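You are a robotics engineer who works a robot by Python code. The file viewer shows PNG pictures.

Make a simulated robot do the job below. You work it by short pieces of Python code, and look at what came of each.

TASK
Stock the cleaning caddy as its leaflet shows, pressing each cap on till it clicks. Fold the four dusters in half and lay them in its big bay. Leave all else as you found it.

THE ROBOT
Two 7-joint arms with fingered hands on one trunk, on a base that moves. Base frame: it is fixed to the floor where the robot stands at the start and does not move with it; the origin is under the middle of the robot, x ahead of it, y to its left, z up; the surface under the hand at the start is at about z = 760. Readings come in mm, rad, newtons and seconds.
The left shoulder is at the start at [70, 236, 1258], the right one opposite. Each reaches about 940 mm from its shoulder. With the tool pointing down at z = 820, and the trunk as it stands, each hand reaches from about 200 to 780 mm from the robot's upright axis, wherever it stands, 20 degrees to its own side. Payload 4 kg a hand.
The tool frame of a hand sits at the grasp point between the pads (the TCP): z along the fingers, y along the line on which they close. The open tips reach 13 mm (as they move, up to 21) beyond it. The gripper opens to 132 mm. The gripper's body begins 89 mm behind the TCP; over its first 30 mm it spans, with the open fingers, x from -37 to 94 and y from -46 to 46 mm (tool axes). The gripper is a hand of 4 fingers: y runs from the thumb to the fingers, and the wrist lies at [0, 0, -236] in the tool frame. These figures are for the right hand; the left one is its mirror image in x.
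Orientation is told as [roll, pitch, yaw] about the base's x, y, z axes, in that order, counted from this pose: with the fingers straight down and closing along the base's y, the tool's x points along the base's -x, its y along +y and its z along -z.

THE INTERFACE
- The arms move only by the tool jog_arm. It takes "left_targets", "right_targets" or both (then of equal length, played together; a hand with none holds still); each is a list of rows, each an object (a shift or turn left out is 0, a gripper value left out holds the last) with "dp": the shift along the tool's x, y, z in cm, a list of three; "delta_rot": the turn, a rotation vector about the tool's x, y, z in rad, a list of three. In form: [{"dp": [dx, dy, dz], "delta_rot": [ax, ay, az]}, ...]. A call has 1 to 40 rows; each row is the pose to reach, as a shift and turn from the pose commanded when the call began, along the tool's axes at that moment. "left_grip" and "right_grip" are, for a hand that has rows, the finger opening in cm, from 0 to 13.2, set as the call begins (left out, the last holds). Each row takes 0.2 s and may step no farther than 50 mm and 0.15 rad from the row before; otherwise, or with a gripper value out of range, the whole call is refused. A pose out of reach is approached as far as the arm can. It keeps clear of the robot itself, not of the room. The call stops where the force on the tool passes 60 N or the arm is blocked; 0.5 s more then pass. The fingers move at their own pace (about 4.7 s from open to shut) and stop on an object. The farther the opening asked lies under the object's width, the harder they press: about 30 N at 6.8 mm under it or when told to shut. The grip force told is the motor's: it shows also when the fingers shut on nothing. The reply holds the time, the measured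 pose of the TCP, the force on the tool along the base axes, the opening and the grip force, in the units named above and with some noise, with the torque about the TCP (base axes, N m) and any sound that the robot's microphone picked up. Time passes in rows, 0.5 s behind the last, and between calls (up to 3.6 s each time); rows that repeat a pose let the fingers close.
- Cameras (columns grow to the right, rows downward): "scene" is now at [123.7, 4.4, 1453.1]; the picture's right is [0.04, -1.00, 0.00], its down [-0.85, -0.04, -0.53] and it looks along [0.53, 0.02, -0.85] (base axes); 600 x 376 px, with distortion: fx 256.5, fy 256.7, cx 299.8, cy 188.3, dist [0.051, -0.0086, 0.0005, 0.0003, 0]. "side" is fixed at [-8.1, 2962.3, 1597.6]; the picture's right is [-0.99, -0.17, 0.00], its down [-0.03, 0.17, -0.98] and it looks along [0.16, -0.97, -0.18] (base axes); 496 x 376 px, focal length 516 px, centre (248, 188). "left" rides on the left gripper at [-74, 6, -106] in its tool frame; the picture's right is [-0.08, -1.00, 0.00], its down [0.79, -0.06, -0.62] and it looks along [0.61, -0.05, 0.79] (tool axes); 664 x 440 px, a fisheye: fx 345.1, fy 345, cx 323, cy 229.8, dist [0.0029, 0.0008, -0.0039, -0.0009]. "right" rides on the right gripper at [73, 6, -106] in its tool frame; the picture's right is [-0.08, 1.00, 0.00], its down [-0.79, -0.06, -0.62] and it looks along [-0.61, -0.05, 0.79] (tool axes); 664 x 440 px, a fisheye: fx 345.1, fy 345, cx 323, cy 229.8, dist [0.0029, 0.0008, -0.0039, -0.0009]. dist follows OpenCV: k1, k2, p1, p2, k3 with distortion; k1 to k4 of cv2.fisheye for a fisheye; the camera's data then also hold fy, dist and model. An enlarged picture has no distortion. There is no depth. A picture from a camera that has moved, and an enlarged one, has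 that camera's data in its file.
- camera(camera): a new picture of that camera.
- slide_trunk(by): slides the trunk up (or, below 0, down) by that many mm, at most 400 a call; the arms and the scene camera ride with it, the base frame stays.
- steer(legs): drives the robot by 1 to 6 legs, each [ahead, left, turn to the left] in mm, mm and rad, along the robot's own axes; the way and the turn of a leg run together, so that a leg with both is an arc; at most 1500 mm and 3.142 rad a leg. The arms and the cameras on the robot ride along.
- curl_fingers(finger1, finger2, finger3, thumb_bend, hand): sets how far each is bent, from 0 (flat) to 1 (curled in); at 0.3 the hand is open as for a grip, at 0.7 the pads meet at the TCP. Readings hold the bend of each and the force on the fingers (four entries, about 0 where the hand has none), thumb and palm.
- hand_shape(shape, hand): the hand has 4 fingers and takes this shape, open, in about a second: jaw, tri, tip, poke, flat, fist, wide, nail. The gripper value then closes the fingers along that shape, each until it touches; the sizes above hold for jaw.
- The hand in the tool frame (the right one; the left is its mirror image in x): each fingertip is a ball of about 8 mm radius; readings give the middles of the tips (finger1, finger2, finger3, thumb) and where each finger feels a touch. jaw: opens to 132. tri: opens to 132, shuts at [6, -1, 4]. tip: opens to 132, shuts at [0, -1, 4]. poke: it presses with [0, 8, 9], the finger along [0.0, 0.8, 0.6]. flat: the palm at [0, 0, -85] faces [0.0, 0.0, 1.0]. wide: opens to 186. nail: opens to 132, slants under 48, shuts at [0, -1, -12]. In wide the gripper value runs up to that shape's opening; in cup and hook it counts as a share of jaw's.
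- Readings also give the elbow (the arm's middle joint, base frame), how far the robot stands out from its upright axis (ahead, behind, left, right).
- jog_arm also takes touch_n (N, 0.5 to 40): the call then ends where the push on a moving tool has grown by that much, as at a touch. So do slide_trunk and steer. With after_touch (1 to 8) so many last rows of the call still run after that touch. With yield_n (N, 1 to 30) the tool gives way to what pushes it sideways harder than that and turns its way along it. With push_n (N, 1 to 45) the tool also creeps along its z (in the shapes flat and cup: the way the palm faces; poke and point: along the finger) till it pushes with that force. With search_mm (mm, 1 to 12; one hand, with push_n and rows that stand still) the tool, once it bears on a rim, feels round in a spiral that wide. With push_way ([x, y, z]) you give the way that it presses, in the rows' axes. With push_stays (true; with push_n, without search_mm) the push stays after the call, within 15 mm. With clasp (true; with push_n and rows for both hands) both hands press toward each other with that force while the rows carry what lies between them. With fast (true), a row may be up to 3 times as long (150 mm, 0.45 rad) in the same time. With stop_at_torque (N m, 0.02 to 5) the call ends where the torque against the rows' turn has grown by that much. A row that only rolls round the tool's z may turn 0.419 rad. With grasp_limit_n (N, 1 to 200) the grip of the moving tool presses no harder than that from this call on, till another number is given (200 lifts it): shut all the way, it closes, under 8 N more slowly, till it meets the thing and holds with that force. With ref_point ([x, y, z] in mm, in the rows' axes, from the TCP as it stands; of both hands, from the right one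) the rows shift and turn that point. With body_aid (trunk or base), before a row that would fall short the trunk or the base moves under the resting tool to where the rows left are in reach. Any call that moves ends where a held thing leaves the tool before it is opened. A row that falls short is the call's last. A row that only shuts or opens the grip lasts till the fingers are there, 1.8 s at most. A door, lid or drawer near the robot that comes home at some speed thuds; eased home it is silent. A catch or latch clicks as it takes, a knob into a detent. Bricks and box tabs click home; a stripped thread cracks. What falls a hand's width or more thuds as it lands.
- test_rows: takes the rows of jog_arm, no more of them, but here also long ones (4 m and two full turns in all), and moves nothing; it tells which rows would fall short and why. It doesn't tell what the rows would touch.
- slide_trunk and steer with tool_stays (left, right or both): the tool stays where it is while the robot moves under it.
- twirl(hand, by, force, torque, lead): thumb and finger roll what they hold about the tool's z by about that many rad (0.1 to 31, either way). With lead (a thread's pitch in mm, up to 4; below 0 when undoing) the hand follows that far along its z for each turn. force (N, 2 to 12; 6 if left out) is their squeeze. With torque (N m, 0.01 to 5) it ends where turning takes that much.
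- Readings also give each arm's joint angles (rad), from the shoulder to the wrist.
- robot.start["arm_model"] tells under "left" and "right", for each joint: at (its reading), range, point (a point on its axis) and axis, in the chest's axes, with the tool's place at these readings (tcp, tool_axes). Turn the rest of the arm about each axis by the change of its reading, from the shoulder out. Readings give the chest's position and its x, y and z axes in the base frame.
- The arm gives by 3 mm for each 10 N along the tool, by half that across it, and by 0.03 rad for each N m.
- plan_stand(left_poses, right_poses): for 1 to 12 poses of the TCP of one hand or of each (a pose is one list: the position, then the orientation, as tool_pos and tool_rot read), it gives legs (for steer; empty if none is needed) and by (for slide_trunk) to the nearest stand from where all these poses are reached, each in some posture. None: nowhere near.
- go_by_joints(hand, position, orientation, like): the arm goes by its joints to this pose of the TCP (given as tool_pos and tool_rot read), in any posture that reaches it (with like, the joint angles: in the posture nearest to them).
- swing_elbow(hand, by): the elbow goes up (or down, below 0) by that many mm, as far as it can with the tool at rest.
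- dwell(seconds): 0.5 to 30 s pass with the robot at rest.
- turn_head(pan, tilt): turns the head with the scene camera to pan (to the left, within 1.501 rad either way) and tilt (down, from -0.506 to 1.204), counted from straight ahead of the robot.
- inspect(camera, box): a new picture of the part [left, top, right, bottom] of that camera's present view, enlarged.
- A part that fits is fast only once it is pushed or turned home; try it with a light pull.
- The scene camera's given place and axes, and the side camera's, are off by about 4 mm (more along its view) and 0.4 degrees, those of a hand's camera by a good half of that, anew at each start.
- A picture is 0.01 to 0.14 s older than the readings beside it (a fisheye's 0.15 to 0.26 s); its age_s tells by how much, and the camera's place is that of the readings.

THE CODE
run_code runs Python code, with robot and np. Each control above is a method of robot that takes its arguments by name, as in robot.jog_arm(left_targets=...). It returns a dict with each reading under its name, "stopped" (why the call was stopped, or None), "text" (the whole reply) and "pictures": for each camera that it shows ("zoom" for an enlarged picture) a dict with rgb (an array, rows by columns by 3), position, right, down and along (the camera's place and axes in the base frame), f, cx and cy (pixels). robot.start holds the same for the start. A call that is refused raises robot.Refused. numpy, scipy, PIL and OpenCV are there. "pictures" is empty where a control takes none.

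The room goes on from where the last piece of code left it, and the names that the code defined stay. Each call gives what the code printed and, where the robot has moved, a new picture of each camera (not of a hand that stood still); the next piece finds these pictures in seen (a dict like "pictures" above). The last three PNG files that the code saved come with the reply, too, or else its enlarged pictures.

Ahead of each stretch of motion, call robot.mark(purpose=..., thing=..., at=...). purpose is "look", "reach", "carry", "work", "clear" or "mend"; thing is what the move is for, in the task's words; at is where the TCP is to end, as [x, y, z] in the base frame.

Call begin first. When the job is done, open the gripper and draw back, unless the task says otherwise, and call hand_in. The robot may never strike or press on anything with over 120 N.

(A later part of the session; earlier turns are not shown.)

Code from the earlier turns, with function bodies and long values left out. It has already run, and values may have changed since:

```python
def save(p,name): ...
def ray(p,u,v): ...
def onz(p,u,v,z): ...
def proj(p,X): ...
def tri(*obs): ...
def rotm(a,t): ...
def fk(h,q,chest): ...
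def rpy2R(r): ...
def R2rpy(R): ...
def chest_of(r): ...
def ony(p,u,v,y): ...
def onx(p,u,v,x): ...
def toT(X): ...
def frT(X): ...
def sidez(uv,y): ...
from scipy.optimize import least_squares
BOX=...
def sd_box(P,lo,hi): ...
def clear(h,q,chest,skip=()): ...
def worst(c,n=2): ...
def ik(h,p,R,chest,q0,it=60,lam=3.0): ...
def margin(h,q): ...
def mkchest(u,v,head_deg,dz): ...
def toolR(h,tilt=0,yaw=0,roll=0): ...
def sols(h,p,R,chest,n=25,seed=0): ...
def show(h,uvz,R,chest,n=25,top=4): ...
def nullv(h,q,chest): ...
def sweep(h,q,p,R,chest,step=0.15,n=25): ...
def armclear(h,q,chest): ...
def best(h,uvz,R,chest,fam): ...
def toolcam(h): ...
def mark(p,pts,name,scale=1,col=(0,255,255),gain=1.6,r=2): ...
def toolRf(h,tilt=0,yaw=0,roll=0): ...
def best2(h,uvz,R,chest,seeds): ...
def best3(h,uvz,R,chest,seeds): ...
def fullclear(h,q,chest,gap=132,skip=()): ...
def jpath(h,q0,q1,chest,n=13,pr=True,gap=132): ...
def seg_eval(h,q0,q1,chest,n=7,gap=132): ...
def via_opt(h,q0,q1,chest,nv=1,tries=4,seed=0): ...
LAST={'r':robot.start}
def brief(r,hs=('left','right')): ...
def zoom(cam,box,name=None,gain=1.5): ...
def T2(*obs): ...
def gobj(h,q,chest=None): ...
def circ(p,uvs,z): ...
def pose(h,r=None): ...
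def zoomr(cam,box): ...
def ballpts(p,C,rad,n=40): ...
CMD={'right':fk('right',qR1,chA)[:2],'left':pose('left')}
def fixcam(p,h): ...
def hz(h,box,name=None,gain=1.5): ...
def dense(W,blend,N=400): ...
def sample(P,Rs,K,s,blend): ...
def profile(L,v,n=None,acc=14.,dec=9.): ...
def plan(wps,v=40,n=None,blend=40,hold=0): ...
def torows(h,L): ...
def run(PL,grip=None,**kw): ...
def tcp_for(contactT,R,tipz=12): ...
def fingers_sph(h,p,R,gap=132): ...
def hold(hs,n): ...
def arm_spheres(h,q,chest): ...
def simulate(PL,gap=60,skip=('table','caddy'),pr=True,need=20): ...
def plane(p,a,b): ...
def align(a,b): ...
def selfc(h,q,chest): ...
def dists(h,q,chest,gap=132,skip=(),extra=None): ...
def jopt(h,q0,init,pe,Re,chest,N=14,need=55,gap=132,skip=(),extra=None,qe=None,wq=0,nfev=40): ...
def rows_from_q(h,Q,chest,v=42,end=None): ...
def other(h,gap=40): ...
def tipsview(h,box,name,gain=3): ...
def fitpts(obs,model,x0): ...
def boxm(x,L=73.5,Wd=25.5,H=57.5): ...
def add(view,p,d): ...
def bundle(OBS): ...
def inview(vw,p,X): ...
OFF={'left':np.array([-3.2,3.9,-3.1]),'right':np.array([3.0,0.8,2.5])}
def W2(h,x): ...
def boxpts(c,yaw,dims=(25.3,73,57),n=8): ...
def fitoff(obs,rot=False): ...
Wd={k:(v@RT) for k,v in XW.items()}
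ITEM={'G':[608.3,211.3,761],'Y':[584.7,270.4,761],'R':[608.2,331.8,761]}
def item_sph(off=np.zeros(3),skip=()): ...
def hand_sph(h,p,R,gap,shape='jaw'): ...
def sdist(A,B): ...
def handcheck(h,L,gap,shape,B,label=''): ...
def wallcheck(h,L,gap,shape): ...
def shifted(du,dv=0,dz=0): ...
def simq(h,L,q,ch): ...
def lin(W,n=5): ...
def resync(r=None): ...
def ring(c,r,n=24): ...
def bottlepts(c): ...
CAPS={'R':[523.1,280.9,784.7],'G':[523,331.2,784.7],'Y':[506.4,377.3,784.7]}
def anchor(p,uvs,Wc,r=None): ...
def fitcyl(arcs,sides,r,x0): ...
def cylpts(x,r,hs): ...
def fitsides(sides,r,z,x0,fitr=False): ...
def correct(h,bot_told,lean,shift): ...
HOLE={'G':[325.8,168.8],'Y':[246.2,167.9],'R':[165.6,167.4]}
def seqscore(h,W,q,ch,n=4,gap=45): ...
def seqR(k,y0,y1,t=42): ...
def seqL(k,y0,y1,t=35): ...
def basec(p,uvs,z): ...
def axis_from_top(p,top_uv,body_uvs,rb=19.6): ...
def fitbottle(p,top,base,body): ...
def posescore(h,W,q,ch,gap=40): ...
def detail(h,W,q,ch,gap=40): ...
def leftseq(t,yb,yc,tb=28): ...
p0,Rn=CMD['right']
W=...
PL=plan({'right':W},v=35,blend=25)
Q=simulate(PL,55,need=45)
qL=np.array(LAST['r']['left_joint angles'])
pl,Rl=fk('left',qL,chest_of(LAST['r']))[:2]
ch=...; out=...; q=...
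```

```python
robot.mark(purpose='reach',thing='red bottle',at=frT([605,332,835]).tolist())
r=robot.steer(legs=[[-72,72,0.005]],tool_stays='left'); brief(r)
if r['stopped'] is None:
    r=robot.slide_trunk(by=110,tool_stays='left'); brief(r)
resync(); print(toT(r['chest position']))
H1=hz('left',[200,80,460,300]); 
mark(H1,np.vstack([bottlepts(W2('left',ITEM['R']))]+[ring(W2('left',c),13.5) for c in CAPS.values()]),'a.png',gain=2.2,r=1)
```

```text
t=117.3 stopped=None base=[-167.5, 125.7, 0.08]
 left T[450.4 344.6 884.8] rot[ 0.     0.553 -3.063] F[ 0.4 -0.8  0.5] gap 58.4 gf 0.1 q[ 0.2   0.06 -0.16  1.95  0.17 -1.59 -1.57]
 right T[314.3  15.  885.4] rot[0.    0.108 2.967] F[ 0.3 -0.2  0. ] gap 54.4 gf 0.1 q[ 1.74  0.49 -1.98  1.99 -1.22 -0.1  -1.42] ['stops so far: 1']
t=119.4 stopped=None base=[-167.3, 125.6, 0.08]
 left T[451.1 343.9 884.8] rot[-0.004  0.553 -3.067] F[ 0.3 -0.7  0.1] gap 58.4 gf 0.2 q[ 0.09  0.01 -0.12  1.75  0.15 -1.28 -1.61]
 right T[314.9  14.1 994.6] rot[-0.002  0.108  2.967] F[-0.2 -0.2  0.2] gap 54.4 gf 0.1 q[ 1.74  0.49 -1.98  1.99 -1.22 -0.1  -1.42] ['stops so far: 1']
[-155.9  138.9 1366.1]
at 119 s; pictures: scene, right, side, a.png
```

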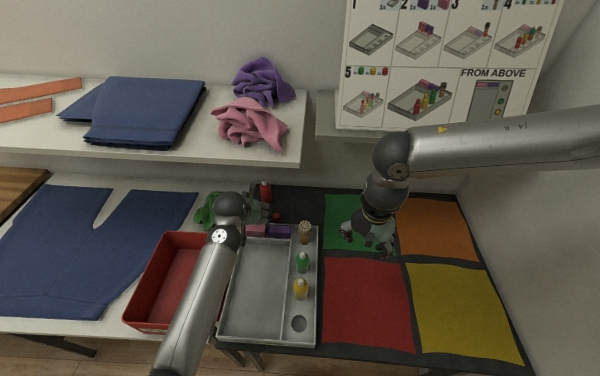

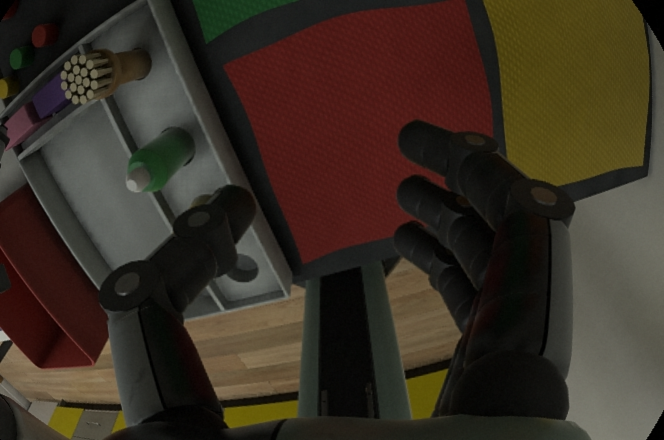

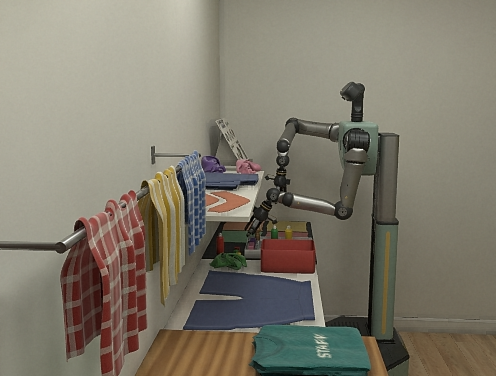

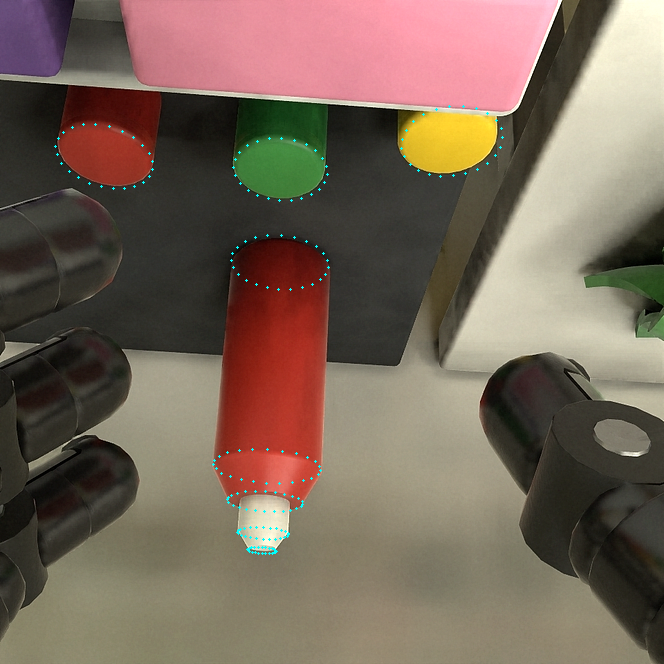

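```python
print('green cloth tip',toT(onz(H1,585,280,770)))
Rr=toolR('left',35,0); gR=tcp_for(W2('left',[608.2,331.0,829]),Rr,5)
PL=plan({'left':[(gR+frT([-55,0,18]),Rr),(gR,Rr)]},v=25,blend=30); simulate(PL,58,need=20)
r=run(PL)
H3=hz('left',[170,60,490,400]); mark(H3,bottlepts(W2('left',ITEM['R'])),'a.png',gain=2.4,r=1)
```

```text
green cloth tip [584.1 453.4 770. ]
 sim left 9 rows clear (24, 'gcloth', 28, 8) margin (0.35, 2, 7) err 0.1 q [ 0.52 -0.05 -0.05  0.98  0.08 -0.89 -1.59]
t=122.1 stopped=None base=[-167.3, 125.6, 0.08]
 left T[600.1 336.8 831.5] rot[ 0.002  0.608 -3.058] F[ 0.5 -0.7  0.3] gap 58.4 gf 0.0 q[ 0.51 -0.03 -0.08  1.01  0.06 -0.91 -1.54] ["left joints allow a turn about the tool's z of: [4.014, -0.873]", 'stops so far: 1']
    left off target [-0.3  0.7 -0.4] clear [('gcloth', 25, 28), ('back', 67, 20)]
at 122 s; pictures: scene, left, side, a.png
```

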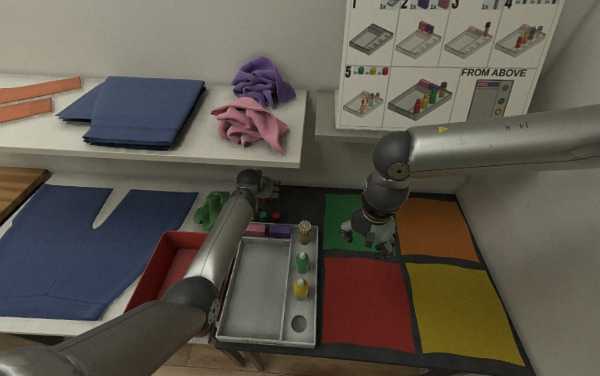

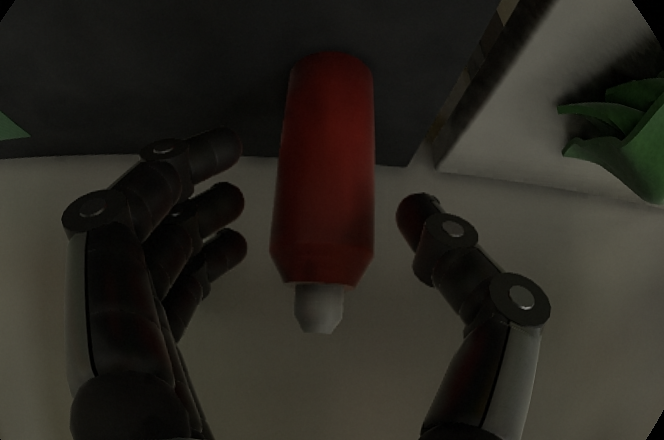

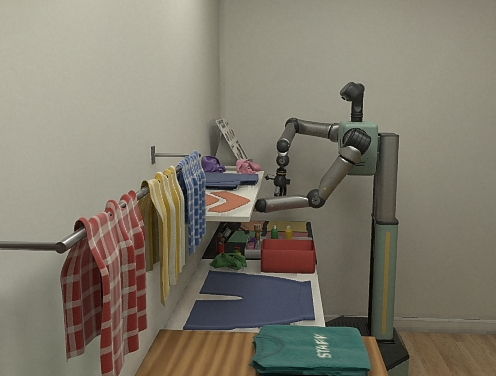

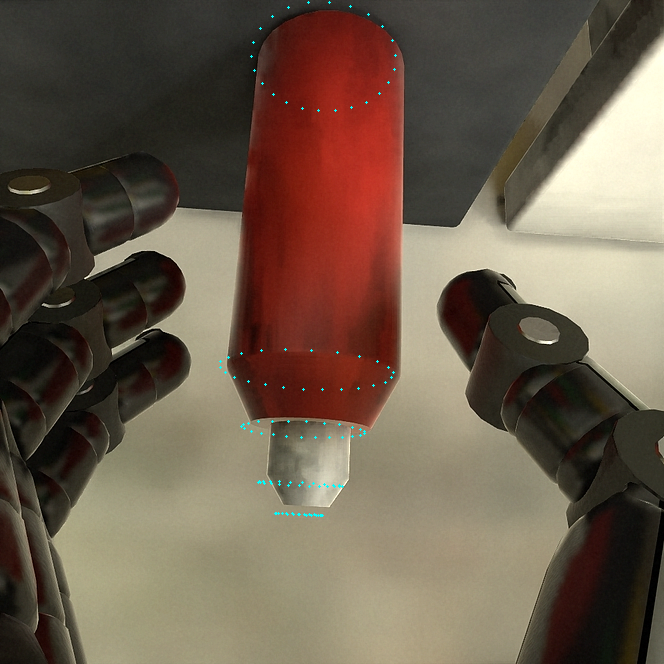

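```python
def fitbottle2(p,pts,x0,tilt=False):
    "pts: list of (kind,uv): 'side' silhouette of body; ('ring',z,r) point on a ring; ('axis',z)"
    def res(x):
        c=frT(x[:3]); a=frT([x[3]/100,x[4]/100,1]) if tilt else np.array([0,0,1.]); a=a/np.linalg.norm(a); out=[]
        for k,uv in pts:
            o,d=ray(p,*uv)
            if k[0]=='side':
                n=np.cross(d,a); n/=np.linalg.norm(n); out.append(abs((c-o)@n)-k[1])
            elif k[0]=='axis':
                w=c+a*k[1]-o; out+=list(w-d*(w@d))
            else:
                e1=np.cross(a,[0.3,1,0]); e1/=np.linalg.norm(e1); e2=np.cross(a,e1); t=np.linspace(0,2*np.pi,1440)
                P=c+a*k[1]+k[2]*(np.outer(np.cos(t),e1)+np.outer(np.sin(t),e2))-o
                if len(k)>3: P=P[np.linalg.norm(P,axis=1)<np.linalg.norm(c+a*k[1]-o)]
                Dv=P-np.outer(P@d,d); i=np.linalg.norm(Dv,axis=1).argmin(); out+=list(Dv[i])
        return np.array(out)
    o=least_squares(res,x0,diff_step=1e-4,x_scale=1.0); return o.x.round(2),np.abs(o.fun).max().round(2)
S_=('side',19.6)
x,e=fitbottle2(H3,[(('axis',116.6),(309,504)),(('ring',0.7,19.0,1),(331,10)),(('ring',86.5,19.6,1),(315,352)),(S_,(229,350)),(S_,(401,360)),(S_,(254,90)),(S_,(405,95))],[606,338,760]); print(x,e, toT(pose('left')[0]+pose('left')[1][:,2]*5))
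gR=tcp_for([x[0],x[1]-0.8,x[2]+68],Rr,5)
if np.linalg.norm(gR-CMD['left'][0])<10:
    PL=plan({'left':[(gR,Rr)]},v=8); simulate(PL,58,need=20); r=run(PL)
    r=run(hold(['left'],5),{'left':27},grasp_limit_n=20); print(r['left_fingertips'],r['left_finger forces'],r.get('left_touch'))
    H4=hz('left',[170,60,490,400]); mark(H4,bottlepts(x),'a.png',gain=2.4,r=1)
```

```text
[605.52 339.03 758.46] 0.77 [603.  336.8 827.4]
 sim left 1 rows clear (22, 'gcloth', 28, 0) margin (0.37, 2, 0) err 0.2 q [ 0.52 -0.03 -0.07  0.97  0.06 -0.89 -1.54]
t=122.6 stopped=None base=[-167.3, 125.6, 0.08]
 left T[602.6 339.  830.4] rot[ 0.002  0.609 -3.058] F[ 0.4 -0.9  0.1] gap 58.4 gf 0.1 q[ 0.52 -0.03 -0.07  1.    0.06 -0.9  -1.54] ["left joints allow a turn about the tool's z of: [4.014, -0.873]", 'stops so far: 1']
    left off target [-0.   0.7 -0.2] clear [('gcloth', 23, 28), ('back', 65, 20)]
t=124.6 stopped=None base=[-167.3, 125.6, 0.08]
 left T[602.1 338.7 830.4] rot[ 0.003  0.607 -3.058] F[-0.4 -0.9  0.4] gap 31.6 gf 19.6 q[ 0.52 -0.03 -0.07  1.    0.06 -0.9  -1.54] ["left joints allow a turn about the tool's z of: [4.014, -0.873]", 'stops so far: 1']
    left off target [-0.5  0.5 -0.2] clear [('gcloth', 32, 28), ('back', 66, 20)]
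[[-24.1, 18.1, 3.4], [0.1, 27.5, 6.6], [22.6, 21.8, 5.4], [0.0, -24.3, 3.4]] [3.0, 8.9, 5.5, 0.1, 16.6, 0.0] [[-18.0, 16.6, 12.3], [0.6, 22.3, 5.0], [20.0, 17.9, 2.1], [1.3, -18.2, 4.4]]
at 125 s; pictures: scene, left, side, a.png
```

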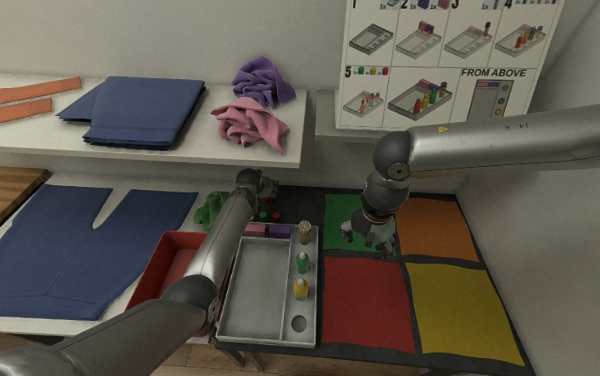

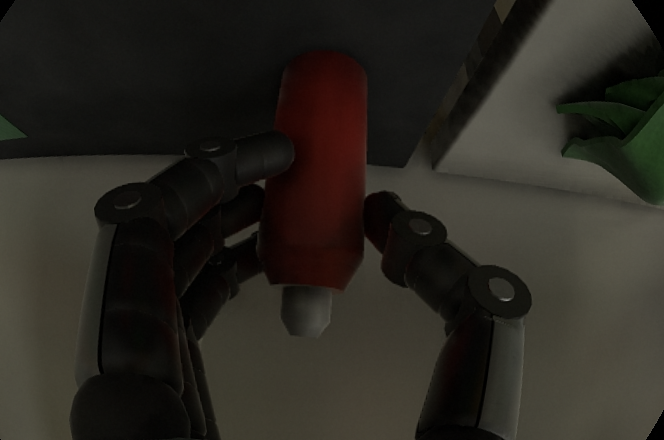

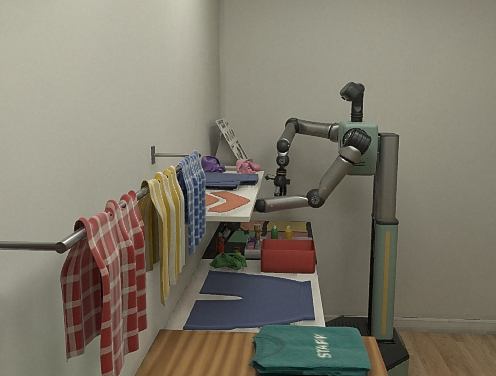

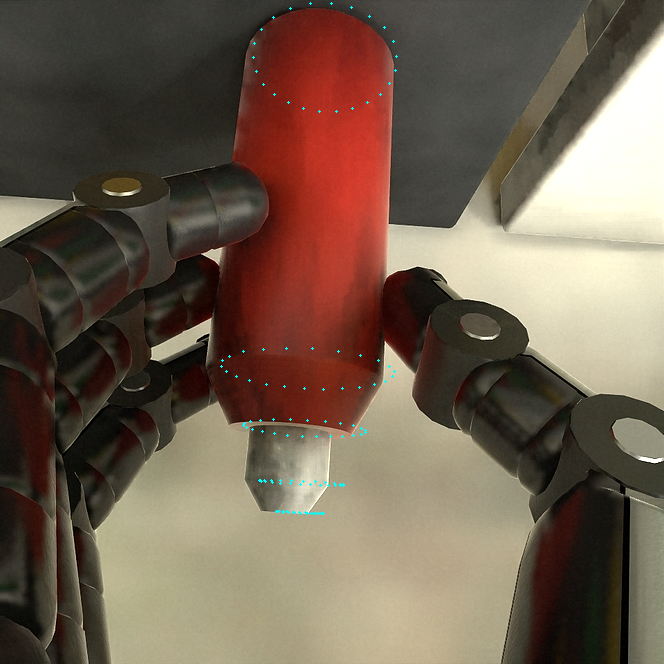

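```python
del ITEM['R']
p0,_=CMD['left']; Rh=toolR('left',35,0)
ph=tcp_for(W2('left',[*HOLE['R'],829+39]),Rh,5)
W=[(p0+frT([-3,0,20]),Rr),(frT([560,335,880]),Rr),(frT([495,325,904]),Rr),(frT([390,310,904]),Rr),(frT([200,270,896]),Rh),(ph+frT([0,8,22]),Rh),(ph,Rh)]
PL=plan({'left':W},v=38,blend=25); Q=simulate(PL,40,need=20)
handcheck('left',PL['left'],40,'jaw',item_sph(OFF['left']),'items'); print([sdist(arm_spheres('left',q,chest_of(LAST['r']))[0][3:],other('right',55))[0] for q in Q['left']])
print([toT(p).round().tolist() for p,_ in PL['left']]); print([q.round(1).tolist() for q in Q['left'][-9:]])
```

```text
sim left 18 rows clear (31, 'gcloth', 28, 0) margin (0.0, 5, 11) err 0.1 q [ 1.06  0.25 -2.44  2.17  0.86 -1.72 -0.01]
   items [126, 125, 115, 96, 84, 74, 73, 78, 67, 66, 52, 54, 53, 39, 42, 50, 50, 48] (39.1, 5, 19)
[221.4, 220.1, 214.8, 209.3, 208.0, 203.2, 192.9, 185.5, 182.6, 185.5, 194.0, 207.8, 215.5, 203.4, 187.3, 180.2, 182.2, 183.7]
[[601.0, 338.0, 839.0], [590.0, 338.0, 858.0], [561.0, 335.0, 877.0], [527.0, 330.0, 892.0], [491.0, 324.0, 902.0], [454.0, 319.0, 904.0], [416.0, 314.0, 904.0], [379.0, 308.0, 904.0], [342.0, 300.0, 902.0], [304.0, 292.0, 900.0], [267.0, 284.0, 899.0], [230.0, 276.0, 897.0], [199.0, 261.0, 896.0], [181.0, 229.0, 895.0], [167.0, 200.0, 894.0], [159.0, 181.0, 889.0], [158.0, 174.0, 876.0], [158.0, 172.0, 871.0]]
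[[-0.1, 0.5, -0.7, 2.2, 0.7, -1.3, -1.4], [0.1, 0.7, -1.1, 2.2, 1.0, -1.3, -1.3], [0.8, 0.7, -2.1, 2.2, 1.5, -1.4, -1.0], [1.2, 0.5, -2.6, 2.3, 1.1, -1.5, -0.3], [1.2, 0.4, -2.5, 2.3, 0.9, -1.6, -0.0], [1.1, 0.3, -2.5, 2.3, 0.9, -1.7, 0.0], [1.1, 0.3, -2.5, 2.2, 0.8, -1.7, 0.0], [1.1, 0.3, -2.4, 2.2, 0.9, -1.7, -0.0], [1.1, 0.2, -2.4, 2.2, 0.9, -1.7, -0.0]]
at 125 s; pictures: none, as the robot has not moved
```

```python
for yw in (-20,-35,-50):
    Rh=toolR('left',35,yw); ph=tcp_for(W2('left',[*HOLE['R'],829+39]),Rh,5)
    W=[(p0+frT([-3,0,20]),Rr),(frT([560,335,880]),Rr),(frT([495,325,904]),Rr),(frT([385,300,904]),toolR('left',35,yw*0.25)),(frT([200,240,896]),toolR('left',35,yw*0.8)),(ph+frT([0,6,22]),Rh),(ph,Rh)]
    PL=plan({'left':W},v=38,blend=25); Q=simulate(PL,40,need=-100)
    handcheck('left',PL['left'],40,'jaw',item_sph(OFF['left']),'items'); print([q.round(1).tolist() for q in Q['left'][-11::2]])
```

```text
sim left 18 rows clear (31, 'gcloth', 28, 0) margin (0.19, 4, 13) err 0.2 q [-0.26  0.4  -1.13  2.22  1.1  -1.01 -1.91]
   items [126, 125, 116, 98, 85, 73, 68, 71, 62, 58, 43, 39, 34, 36, 50, 58, 52, 50] (34.2, 5, 19)
[[-0.1, 0.1, -0.3, 2.0, 0.2, -1.3, -1.6], [-0.2, 0.2, -0.4, 2.1, 0.2, -1.2, -1.5], [-0.3, 0.4, -0.6, 2.3, 0.5, -1.2, -1.6], [-0.3, 0.5, -1.0, 2.3, 1.0, -1.1, -1.8], [-0.3, 0.4, -1.1, 2.3, 1.2, -1.0, -2.0], [-0.3, 0.4, -1.1, 2.2, 1.1, -1.0, -1.9]]
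 sim left 18 rows clear (23, 'chest', 4, 12) margin (0.16, 4, 13) err 0.0 q [-0.71  0.   -0.41  2.28  0.1  -1.02 -2.04]
   items [126, 125, 116, 98, 85, 74, 70, 72, 65, 61, 48, 41, 35, 42, 54, 52, 46, 43] (35.0, 5, 19)
[[-0.1, -0.0, -0.1, 2.0, 0.0, -1.3, -1.6], [-0.3, -0.1, -0.1, 2.1, -0.1, -1.2, -1.7], [-0.5, -0.1, -0.1, 2.3, -0.2, -1.2, -1.7], [-0.7, -0.1, -0.2, 2.3, -0.2, -1.1, -1.8], [-0.7, 0.0, -0.4, 2.3, 0.1, -1.1, -2.0], [-0.7, 0.0, -0.4, 2.3, 0.1, -1.0, -2.0]]
 sim left 18 rows clear (-1, 'chest', 4, 16) margin (0.0, 2, 11) err 0.1 q [-0.65 -0.36  0.07  2.25 -0.9  -1.15 -1.86]
   items [126, 125, 116, 98, 85, 75, 72, 72, 68, 62, 54, 41, 37, 48, 47, 45, 39, 37] (37.3, 23, 17)
[[-0.1, -0.1, -0.0, 2.0, -0.1, -1.3, -1.7], [-0.3, -0.3, 0.1, 2.1, -0.4, -1.3, -1.8], [-0.4, -0.4, 0.3, 2.2, -1.1, -1.2, -1.5], [-0.5, -0.4, 0.3, 2.3, -1.4, -1.2, -1.4], [-0.6, -0.4, 0.2, 2.3, -1.1, -1.2, -1.7], [-0.7, -0.4, 0.1, 2.2, -0.9, -1.2, -1.9]]
at 125 s; pictures: none, as the robot has not moved
```

```python
yw=-26
Rh=toolR('left',35,yw); ph=tcp_for(W2('left',[*HOLE['R'],829+39]),Rh,5)
W=[(p0+frT([-3,0,20]),Rr),(frT([560,335,880]),Rr),(frT([495,325,904]),Rr),(frT([385,300,904]),toolR('left',35,yw*0.25)),(frT([200,240,896]),toolR('left',35,yw*0.8)),(ph+frT([0,6,22]),Rh),(ph,Rh)]
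PL=plan({'left':W},v=38,blend=25); Q=simulate(PL,40,need=25)
robot.mark(purpose='carry',thing='red bottle',at=ph.tolist())
r=run(PL); print(r['left_fingertips'],r['left_finger forces'])
K4=hz('left',[170,0,490,380],'a.png',2.2)
K5=zoom('scene',[270,280,330,345],'b.png',2.0)
K6=zoom('side',[275,205,325,250],'c.png',2.0)
```

```text
sim left 18 rows clear (31, 'gcloth', 28, 0) margin (0.17, 4, 13) err 0.1 q [-0.49  0.3  -0.82  2.26  0.7  -0.99 -1.95]
t=128.6 stopped=None base=[-167.3, 125.6, 0.08]
 left T[157.5 173.8 871.3] rot[0.    0.609 2.77 ] F[ 0.3 -0.7 -1. ] gap 30.8 gf 16.3 q[-0.52  0.26 -0.78  2.26  0.69 -0.98 -2.  ] ["left joints allow a turn about the tool's z of: [5.061, -1.396]", 'stops so far: 1']
    left off target [-0.6  0.1  0.4] clear [('chest', 82, 11), ('bin', 162, 27)]
[[-23.1, 17.3, 4.5], [0.1, 27.5, 6.6], [22.6, 21.8, 5.4], [0.0, -24.3, 3.4]] [1.1, 8.7, 4.1, 0.0, 13.4, 0.0]
at 129 s; pictures: scene, left, side, a.png, b.png, c.png
```

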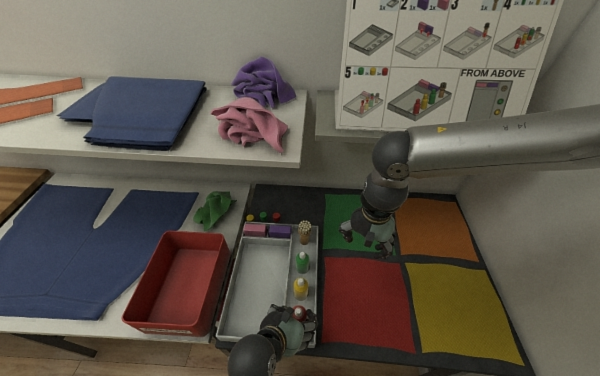

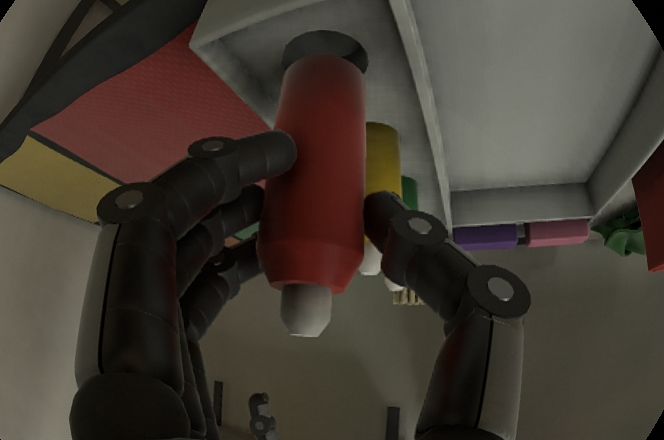

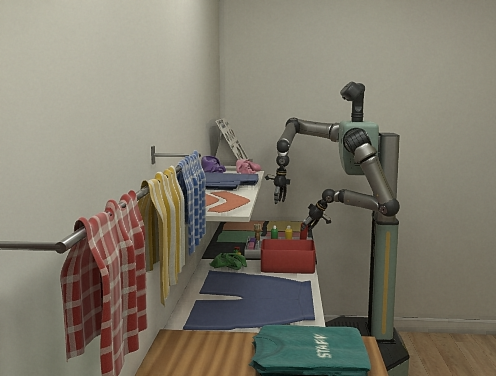

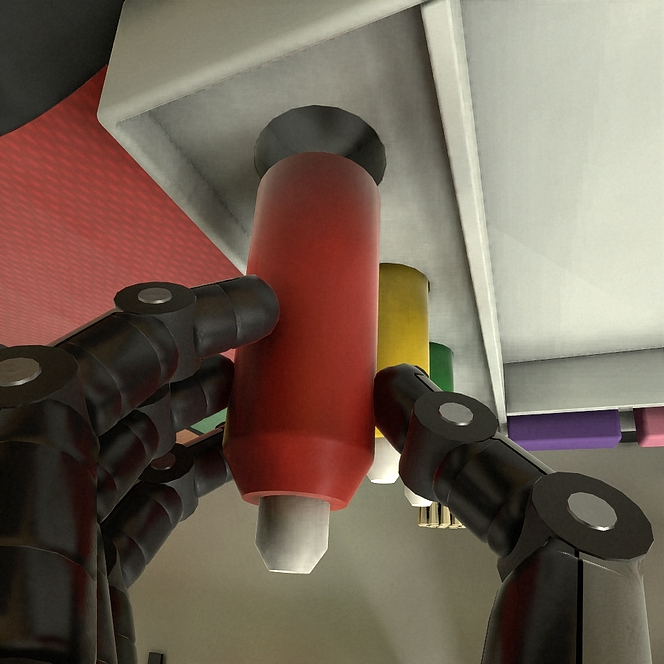

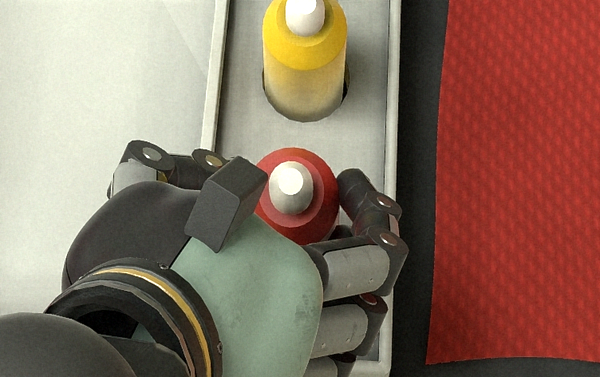

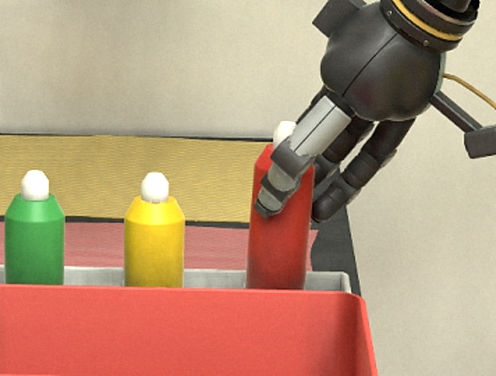

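```python
hp=[(254,150),(266,124),(290,108),(320,105),(352,115),(378,138),(386,163),(382,182),(256,170)]
for z in (786,789,792): print(z,circ(K4,hp,z))
x,e=fitbottle2(K4,[(('axis',116.6),(291,572)),(('ring',0.7,19.0,1),(320,152)),(('ring',86.5,19.6,1),(300,438)),(S_,(224,445)),(S_,(374,460)),(S_,(255,210)),(S_,(381,215)),(S_,(248,260)),(S_,(378,340))],[163,172,800,-5,-3],True); print(x,e)
print(fitsides([(K4,[(224,445),(374,460),(255,210),(381,215),(248,260),(378,340)]),(anchor(K6,[(154,260)],[246.2-3,167.9+4,826]),[(246,285),(304,285),(254,170),(308,240)])],19.6,800,[163,172,-5,-3]))
```

```text
786 (array([164. , 169.2]), np.float64(22.1), np.float64(0.37))
789 (array([161.2, 170.5]), np.float64(21.59), np.float64(0.36))
792 (array([158.4, 171.7]), np.float64(21.07), np.float64(0.35))
[163.41 170.07 799.85  -2.78  -0.68] 0.6
(array([163.51, 170.1 ,  -5.46,   0.36]), array([ 0.1, -0. ,  0.3,  0.4,  0.4,  0.3, -0.5, -0.6, -0.1, -0.3]))
at 129 s; pictures: none, as the robot has not moved
```

```python
pn,Rn=correct('left',[163.4,170.1,800],(-4.3,-0.3),[-2.2,0.4,-3])
PL=plan({'left':[(pn,Rn)]},v=8); PL['left']+= [(pn-[0,0,z],Rn) for z in (4,8,12,17,22,27,32,36,39)]; simulate(PL,40,need=20)
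r=run(PL,touch_n=4); print(r['left_fingertips'],r['left_finger forces'])
```

```text
sim left 12 rows clear (84, 'chest', 11, 1) margin (0.26, 4, 0) err 0.1 q [-0.53  0.25 -0.68  2.14  0.43 -0.96 -1.79]
t=131.6 stopped=stopped in row 12 (left hand): the force on the tool changed by as much as was asked; the commanded pose now lies on the row's line, as far along as the tool got base=[-167.3, 125.6, 0.08]
 left T[158.6 174.6 835. ] rot[0.025 0.574 2.782] F[ 1.2 -0.8  1. ] gap 30.8 gf 16.4 q[-0.52  0.26 -0.71  2.16  0.48 -0.97 -1.82] ["left joints allow a turn about the tool's z of: [4.189, -1.222]", 'stops so far: 1', "stopped in row 12 (left hand): the force on the tool changed by as much as was asked; the commanded pose now lies on the row's line, as far along as the tool got"]
    left off target [-0.4  0.3  6. ] clear [('chest', 90, 4), ('bin', 156, 27)]
[[-23.1, 17.3, 4.5], [0.1, 27.5, 6.6], [22.6, 21.8, 5.4], [0.0, -24.3, 3.4]] [0.7, 9.0, 4.2, 0.0, 13.8, 0.0]
at 132 s; pictures: scene, left, side
```

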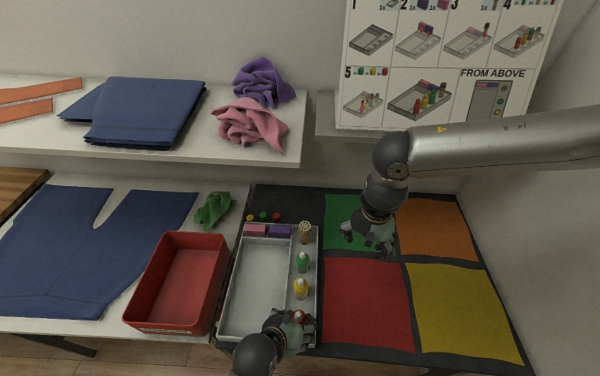

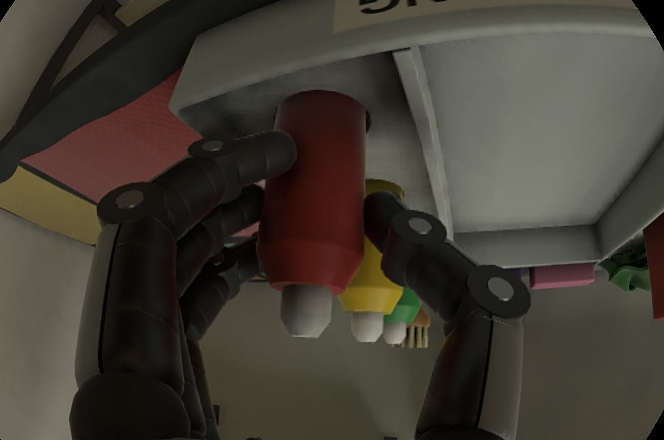

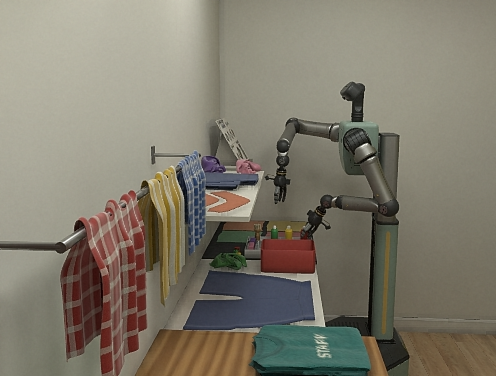

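```python
ITEM['R']=[165.6,167.4,765]
CMD['left']=(pose('left')[0]+frT([0.4,-0.3,0]),Rn); p0,Rn=CMD['left']
Rm=toolR('left',24,0)
W=[(p0+frT([-12,6,45]),Rn),(frT([150,195,922]),Rn),(frT([260,285,920]),toolR('left',30,-10)),(frT([345,310,900]),Rm)]
PL=plan({'left':W},v=35,blend=22); PL['left']=[CMD['left']]*5+PL['left']; Q=simulate(PL,56,need=20)
handcheck('left',PL['left'],56,'jaw',item_sph(OFF['left']),'items'); handcheck('left',PL['left'][-1:],132,'tip',item_sph(OFF['left']),'items open'); print(worst(fullclear('left',Q['left'][-1],chest_of(LAST['r']),132)))
Rc=toolR('left',19,30); cR=tcp_for(W2('left',CAPS['R'])+[0,0,-8],Rc,5)
robot.mark(purpose='reach',thing='red cap',at=cR.tolist())
r=run(PL,{'left':56})
r=robot.hand_shape(shape='tip',hand='left'); brief(r,('left',))
W=[(frT([450,295,880]),toolR('left',20,15)),(cR+frT([0,0,48]),Rc)]
PL=plan({'left':W},v=25,n=17,blend=30); Q=simulate(PL,80,need=20)
handcheck('left',PL['left'],100,'tip',item_sph(OFF['left']),'items')
```

```text
sim left 18 rows clear (32, 'chest', 11, 9) margin (0.03, 5, 13) err 0.1 q [ 0.14  0.22 -0.64  1.92  1.42 -1.58 -2.32]
   items [6, 6, 6, 6, 6, 7, 10, 19, 28, 21, 32, 51, 62, 67, 75, 73, 73, 73] (6.8, 11, 23)
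   items open [23] (23.4, 17, 12)
[('bin', 16, 29), ('caddy', 69, 26)]
t=136.7 stopped=None base=[-167.3, 125.6, 0.08]
 left T[344.1 310.4 899.4] rot[ 0.002  0.419 -3.056] F[ 0.4 -0.7  0.2] gap 55.8 gf 0.1 q[ 0.07  0.22 -0.58  1.98  1.13 -1.55 -2.08] ["left joints allow a turn about the tool's z of: [2.793, -5.236]", 'stops so far: 1']
    left off target [-0.9  0.4 -0.6] clear [('bin', 47, 28), ('chest', 98, 4)]
t=137.6 stopped=None base=[-167.3, 125.6, 0.08]
 left T[344.1 310.6 899.3] rot[ 0.004  0.419 -3.056] F[ 0.4 -0.7  0.3] gap 125.0 gf 0.0 q[ 0.07  0.22 -0.57  1.98  1.13 -1.55 -2.08] ['stops so far: 1']
 sim left 17 rows clear (26, 'shelfU', 12, 7) margin (0.16, 2, 16) err 0.2 q [ 0.58 -0.24 -0.19  0.92  0.89 -1.14 -1.65]
   items [22, 23, 24, 17, 11, -1, -7, -1, 11, 22, 32, 41, 42, 32, 26, 22, 21] (-7.5, 17, 5)
at 138 s; pictures: scene, left, side
```

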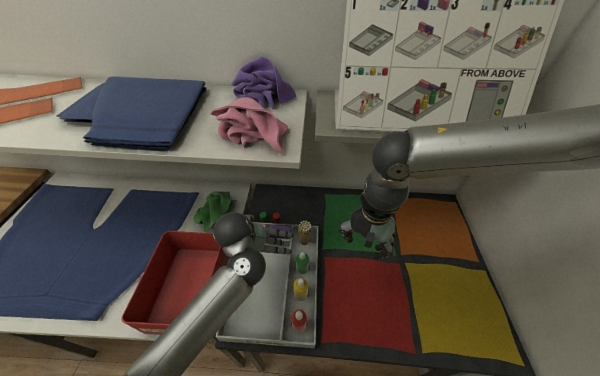

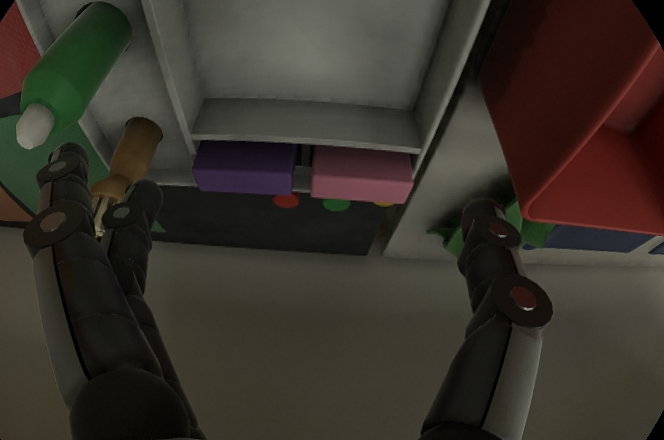

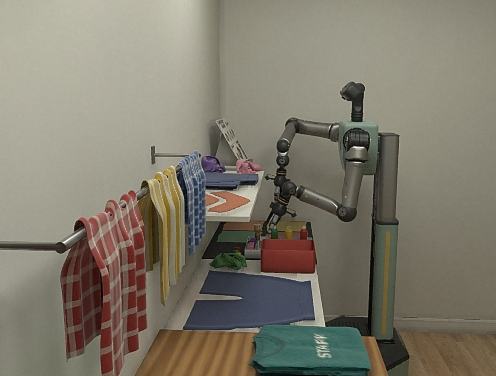

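```python
W=[(frT([410,328,890]),toolR('left',21,4)),(frT([475,325,868]),toolR('left',19,15)),(cR+frT([0,0,48]),Rc)]
PL=plan({'left':W},v=25,n=17,blend=30); Q=simulate(PL,80,need=15)
handcheck('left',PL['left'],100,'tip',item_sph(OFF['left']),'items')
r=run(PL,{'left':37}); print(r['left_fingertips'],r['left_bend'])
M1=hz('left',[200,20,500,260]); mark(M1,np.vstack([ring(W2('left',c),13.5) for c in CAPS.values()]),'a.png',gain=2.4,r=1)
```

```text
sim left 17 rows clear (25, 'bin', 29, 3) margin (0.14, 2, 16) err 0.1 q [ 0.59 -0.27 -0.14  0.9   0.92 -1.1  -1.72]
   items [24, 27, 31, 28, 28, 21, 19, 22, 32, 42, 50, 56, 53, 39, 29, 23, 21] (19.0, 17, 5)
t=141.4 stopped=None base=[-167.3, 125.6, 0.08]
 left T[515.5 285.4 828.1] rot[ 0.002  0.326 -2.536] F[ 0.2 -0.6  0.2] gap 36.6 gf 0.0 q[ 0.56 -0.21 -0.24  0.96  0.87 -1.19 -1.6 ] ["left joints allow a turn about the tool's z of: [4.712, 0.0]", 'stops so far: 1']
    left off target [-1.2  0.2 -0.1] clear [('chest', 56, 4), ('shelfU', 63, 11)]
[[-23.3, 102.5, -12.5], [0.4, 26.3, 4.9], [22.7, 98.4, -8.6], [0.1, -29.5, 3.9]] [0.01, 0.59, 0.03, 0.59]
at 141 s; pictures: scene, left, side, a.png
```

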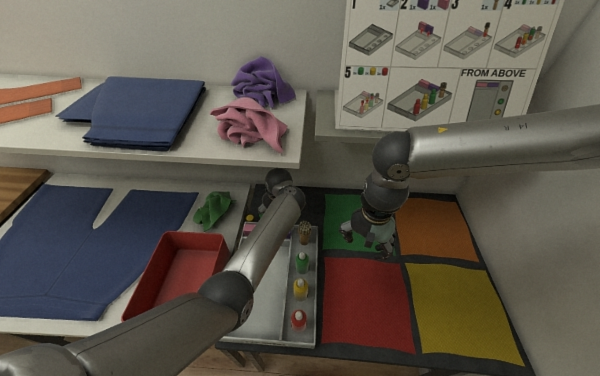

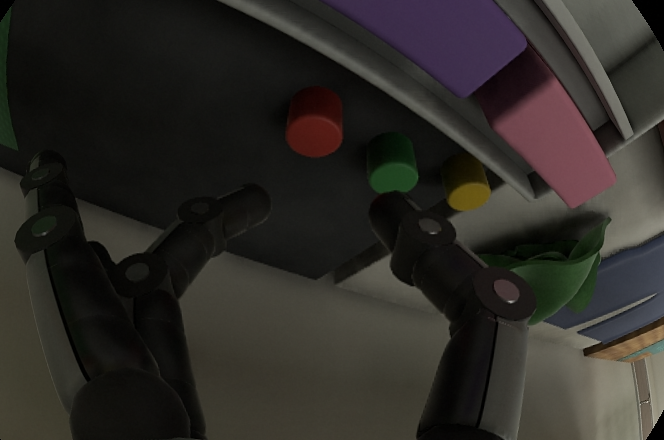

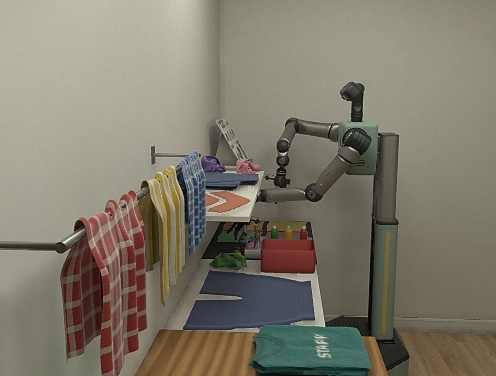

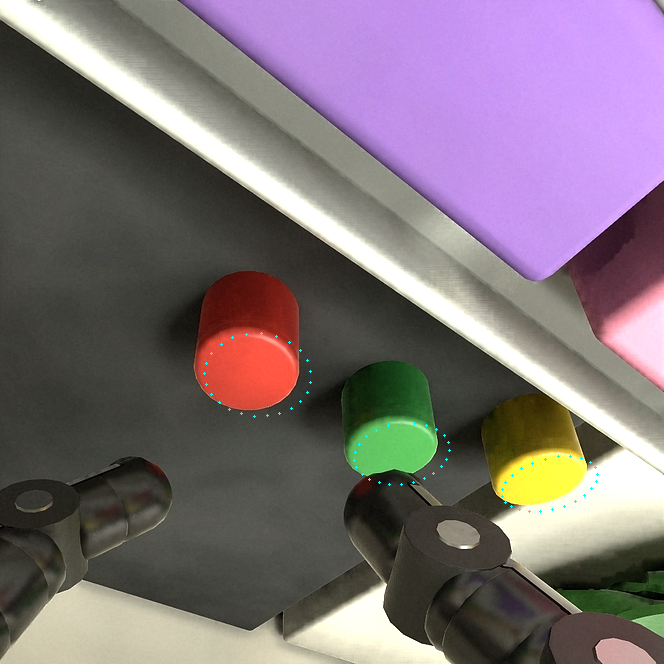

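```python
def fitcap(p,sides,far,basenear,x0,r=13.5,h=25):
    S_=('side',r)
    return fitbottle2(p,[(S_,uv) for uv in sides]+[(('ring',h-0.7,r-0.6),uv) for uv in far]+[(('ring',0.0,r,1),uv) for uv in basenear],x0)
for h in (24,25,26):
    print(h,'R',fitcap(M1,[(194,368),(299,368),(200,310),(298,310)],[(247,410),(215,400),(280,399)],[(248,271),(220,279),(278,280)],[520,282,759],h=h))
print('G',fitcap(M1,[(344,450),(438,440),(342,400),(430,390)],[],[(388,361),(360,370),(415,369)],[520,333,759]))
print('Y',fitcap(M1,[(491,480),(587,463),(482,435),(572,415)],[(535,505),(568,494)],[(530,393),(500,403)],[503,380,759]))
off,e=fitoff([(M1,Wd['capR'],(247,371)),(M1,Wd['capG'],(393,448)),(M1,Wd['capY'],(541,477))]); print(off,e)
print('rim',toT(onz(M1,300,175,804)),toT(onz(M1,100,50,804)))
```

```text
24 R (array([520.76, 284.02, 757.43]), np.float64(0.23))
25 R (array([521.78, 284.61, 755.39]), np.float64(0.37))
26 R (array([522.83, 285.23, 753.29]), np.float64(0.53))
G (array([519.81, 334.2 , 758.8 ]), np.float64(0.31))
Y (array([502.4 , 380.1 , 757.85]), np.float64(0.32))
[-4.5  2.4 -2.9] 0.5
rim [465.1 259.  804. ] [467.8 227.5 804. ]
at 141 s; pictures: none, as the robot has not moved
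```

```python
cR=tcp_for([520.3,283.0,774.5],Rc,4.5)
PL=plan({'left':[(cR+frT([0,0,30]),Rc),(cR,Rc)]},v=10,blend=10); simulate(PL,37,need=15)
r=run(PL,touch_n=4)
if r['stopped'] is None:
    r=run(hold(['left'],3),{'left':17},grasp_limit_n=25); print(r['left_fingertips'],r['left_finger forces'],r.get('left_touch'))
M2=hz('left',[230,130,430,290],'a.png',2.6)
```

```text
sim left 6 rows clear (57, 'chest', 4, 0) margin (0.16, 2, 3) err 0.2 q [ 0.59 -0.24 -0.13  0.75  0.69 -1.01 -1.48]
t=143.9 stopped=None base=[-167.3, 125.6, 0.08]
 left T[518.4 282.6 778. ] rot[ 0.002  0.326 -2.538] F[ 0.5 -0.6  0.2] gap 36.6 gf 0.1 q[ 0.57 -0.22 -0.18  0.79  0.66 -1.05 -1.43] ["left joints allow a turn about the tool's z of: [4.538, 0.0]", 'stops so far: 1']
    left off target [-0.6  0.4 -0.8] clear [('chest', 58, 4), ('gcloth', 89, 27)]
t=145.8 stopped=None base=[-167.3, 125.6, 0.08]
 left T[518.3 282.8 777.9] rot[ 0.002  0.326 -2.538] F[ 0.4 -0.4  0.3] gap 21.6 gf 20.3 q[ 0.57 -0.22 -0.18  0.79  0.66 -1.05 -1.43] ["left joints allow a turn about the tool's z of: [4.538, 0.0]", 'stops so far: 1']
    left off target [-0.8  0.6 -0.9] clear [('chest', 58, 4), ('gcloth', 90, 27)]
[[-23.3, 86.3, 1.1], [0.2, 17.2, 5.8], [23.2, 83.6, 1.5], [0.0, -19.2, 2.7]] [0.0, 19.5, 0.0, 0.1, 19.3, 0.1] [None, [0.9, 12.8, 3.7], None, [-0.2, -12.4, 2.6]]
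at 146 s; pictures: scene, left, side, a.png
```

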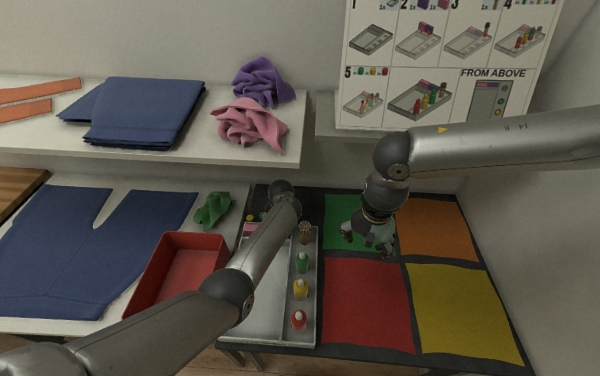

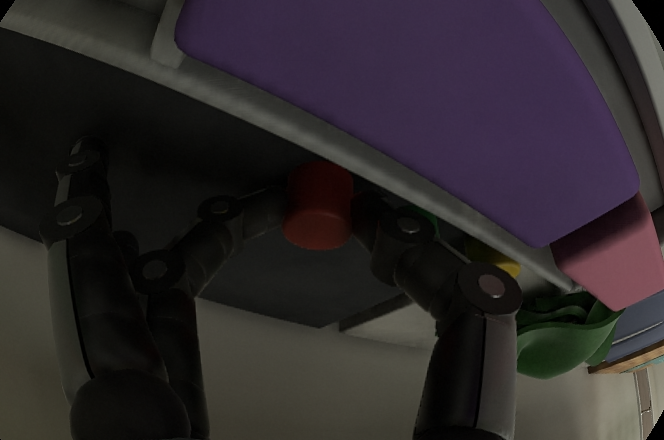

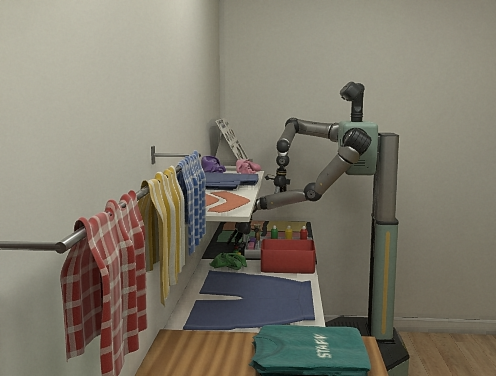

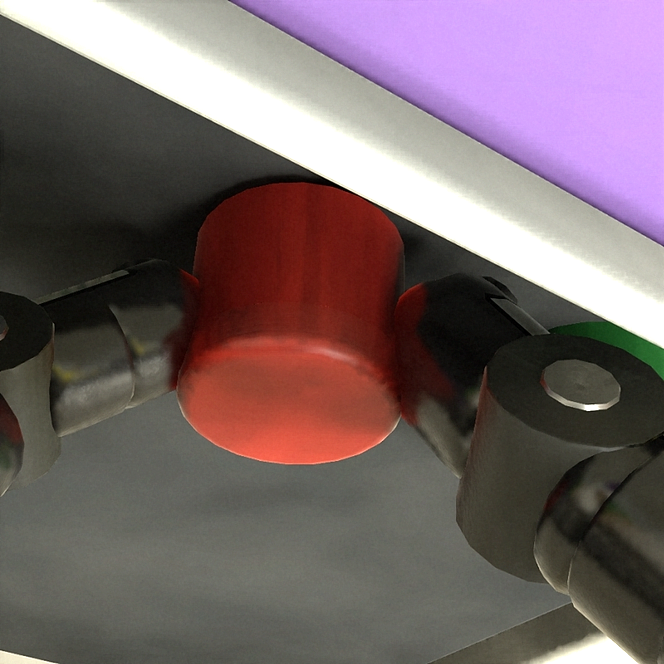

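```python
print(fitbottle2(M2,[(('side',13.5),uv) for uv in [(178,385),(402,400),(194,250),(405,262)]]+[(('ring',23.3,12.9),uv) for uv in [(296,464),(220,443),(370,445)]]+[(('ring',0,13.5,1),uv) for uv in [(300,182),(235,194),(365,199)]],[520,283,758,0,0],True))
p0,_=CMD['left']; Rq=toolR('left',19,-15)
pq=frT([161.2,170.5,905])-Rq[:,2]*4.5
W=[(p0+frT([0,0,66]),Rc),(frT([470,315,868]),toolR('left',19,18)),(frT([370,310,895]),toolR('left',19,5)),(frT([215,262,912]),toolR('left',19,-10)),(pq+frT([0,20,3]),Rq),(pq,Rq)]
PL=plan({'left':W},v=35,blend=22); Q=simulate(PL,27,need=-100)
def hand_sph(h,p,R,gap,shape='jaw'):
    S=[]; y=gap/2+8; ym=np.interp(gap,[0,20,56,132],[28,35,49,68]); yk=np.interp(gap,[0,20,56,132],[44,48,55,55])
    sx=1 if h=='right' else -1
    for x,s in ((23,1),(0,1),(-23,1),(0,-1)):
        J=[[(33,-95),(yk,-46),(ym,-14),(y,5)]]
        if shape=='tip' and x!=0: J=[[(33,-95),(62,-56),(83,-28),(102,-11)],[(33,-95),(56,-52),(70,-20),(80,3)]]
        for Jj in np.array(J,float):
            for i,rr in enumerate((12,11,9)):
                for t in (0.5,1): yy,zz=Jj[i]+(Jj[i+1]-Jj[i])*t; S.append([*(p+R@np.array([x,s*yy,zz])),rr])
    for l,r_ in [((0,0,-118),46),((sx*82,6,-114),19),((sx*55,6,-125),15),((-sx*44,0,-118),21),((0,0,-180),33),((0,0,-236),42)]: S.append([*(p+R@np.array(l,float)),r_])
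    return np.array(S)
OFF['left']=np.array([-4.2,2.8,-2.6])
handcheck('left',PL['left'],27,'tip',item_sph(OFF['left']),'items'); print([sdist(arm_spheres('left',q,chest_of(LAST['r']))[0][3:],other('right',55))[0] for q in Q['left']][-8:]); print([q.round(1).tolist() for q in Q['left'][::3]])
```

```text
(array([520.56, 284.28, 760.41,   1.23,  -1.78]), np.float64(0.27))
 sim left 18 rows clear (26, 'shelfU', 12, 5) margin (0.18, 4, 14) err 0.1 q [ 0.3   0.54 -1.41  2.3   0.63 -1.7  -1.01]
   items [7, 11, 30, 58, 38, 11, 14, 28, 22, 33, 20, 28, 19, 15, 22, 18, 19, 21] (7.7, 37, 5)
[174.7, 180.7, 182.8, 173.9, 166.8, 156.8, 147.5, 143.6]
[[0.6, -0.2, -0.2, 0.8, 0.7, -1.1, -1.4], [0.5, -0.1, -0.3, 1.2, 0.9, -1.4, -1.7], [0.2, 0.1, -0.5, 1.7, 1.0, -1.6, -1.9], [0.1, 0.3, -0.7, 2.0, 1.0, -1.7, -1.8], [0.1, 0.6, -1.0, 2.3, 0.9, -1.7, -1.5], [0.3, 0.6, -1.4, 2.3, 0.7, -1.7, -1.1]]
at 146 s; pictures: none, as the robot has not moved
```

```python
robot.mark(purpose='carry',thing='red cap',at=pq.tolist())
r=run(PL); print(r['left_fingertips'],r['left_finger forces'])
M3=hz('left',[230,50,420,270],'a.png',2.4)
M4=zoom('side',[280,205,325,245],'b.png',2.0)
```

```text
t=150.5 stopped=None base=[-167.3, 125.6, 0.08]
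 left T[159.3 170.6 908.6] rot[0.002 0.333 2.965] F[ 0.7 -0.5  0. ] gap 21.6 gf 19.4 q[ 0.29  0.54 -1.39  2.3   0.57 -1.7  -0.96] ["left joints allow a turn about the tool's z of: [2.269, -4.189]", 'stops so far: 1']
    left off target [-0.5 -0.3 -0.7] clear [('chest', 69, 11), ('bin', 150, 5)]
[[-22.9, 77.7, 3.2], [0.2, 17.2, 5.8], [23.4, 77.0, 3.8], [0.0, -19.2, 2.7]] [0.0, 19.1, 0.0, 0.1, 18.5, 0.0]
at 150 s; pictures: scene, left, side, a.png, b.png
```

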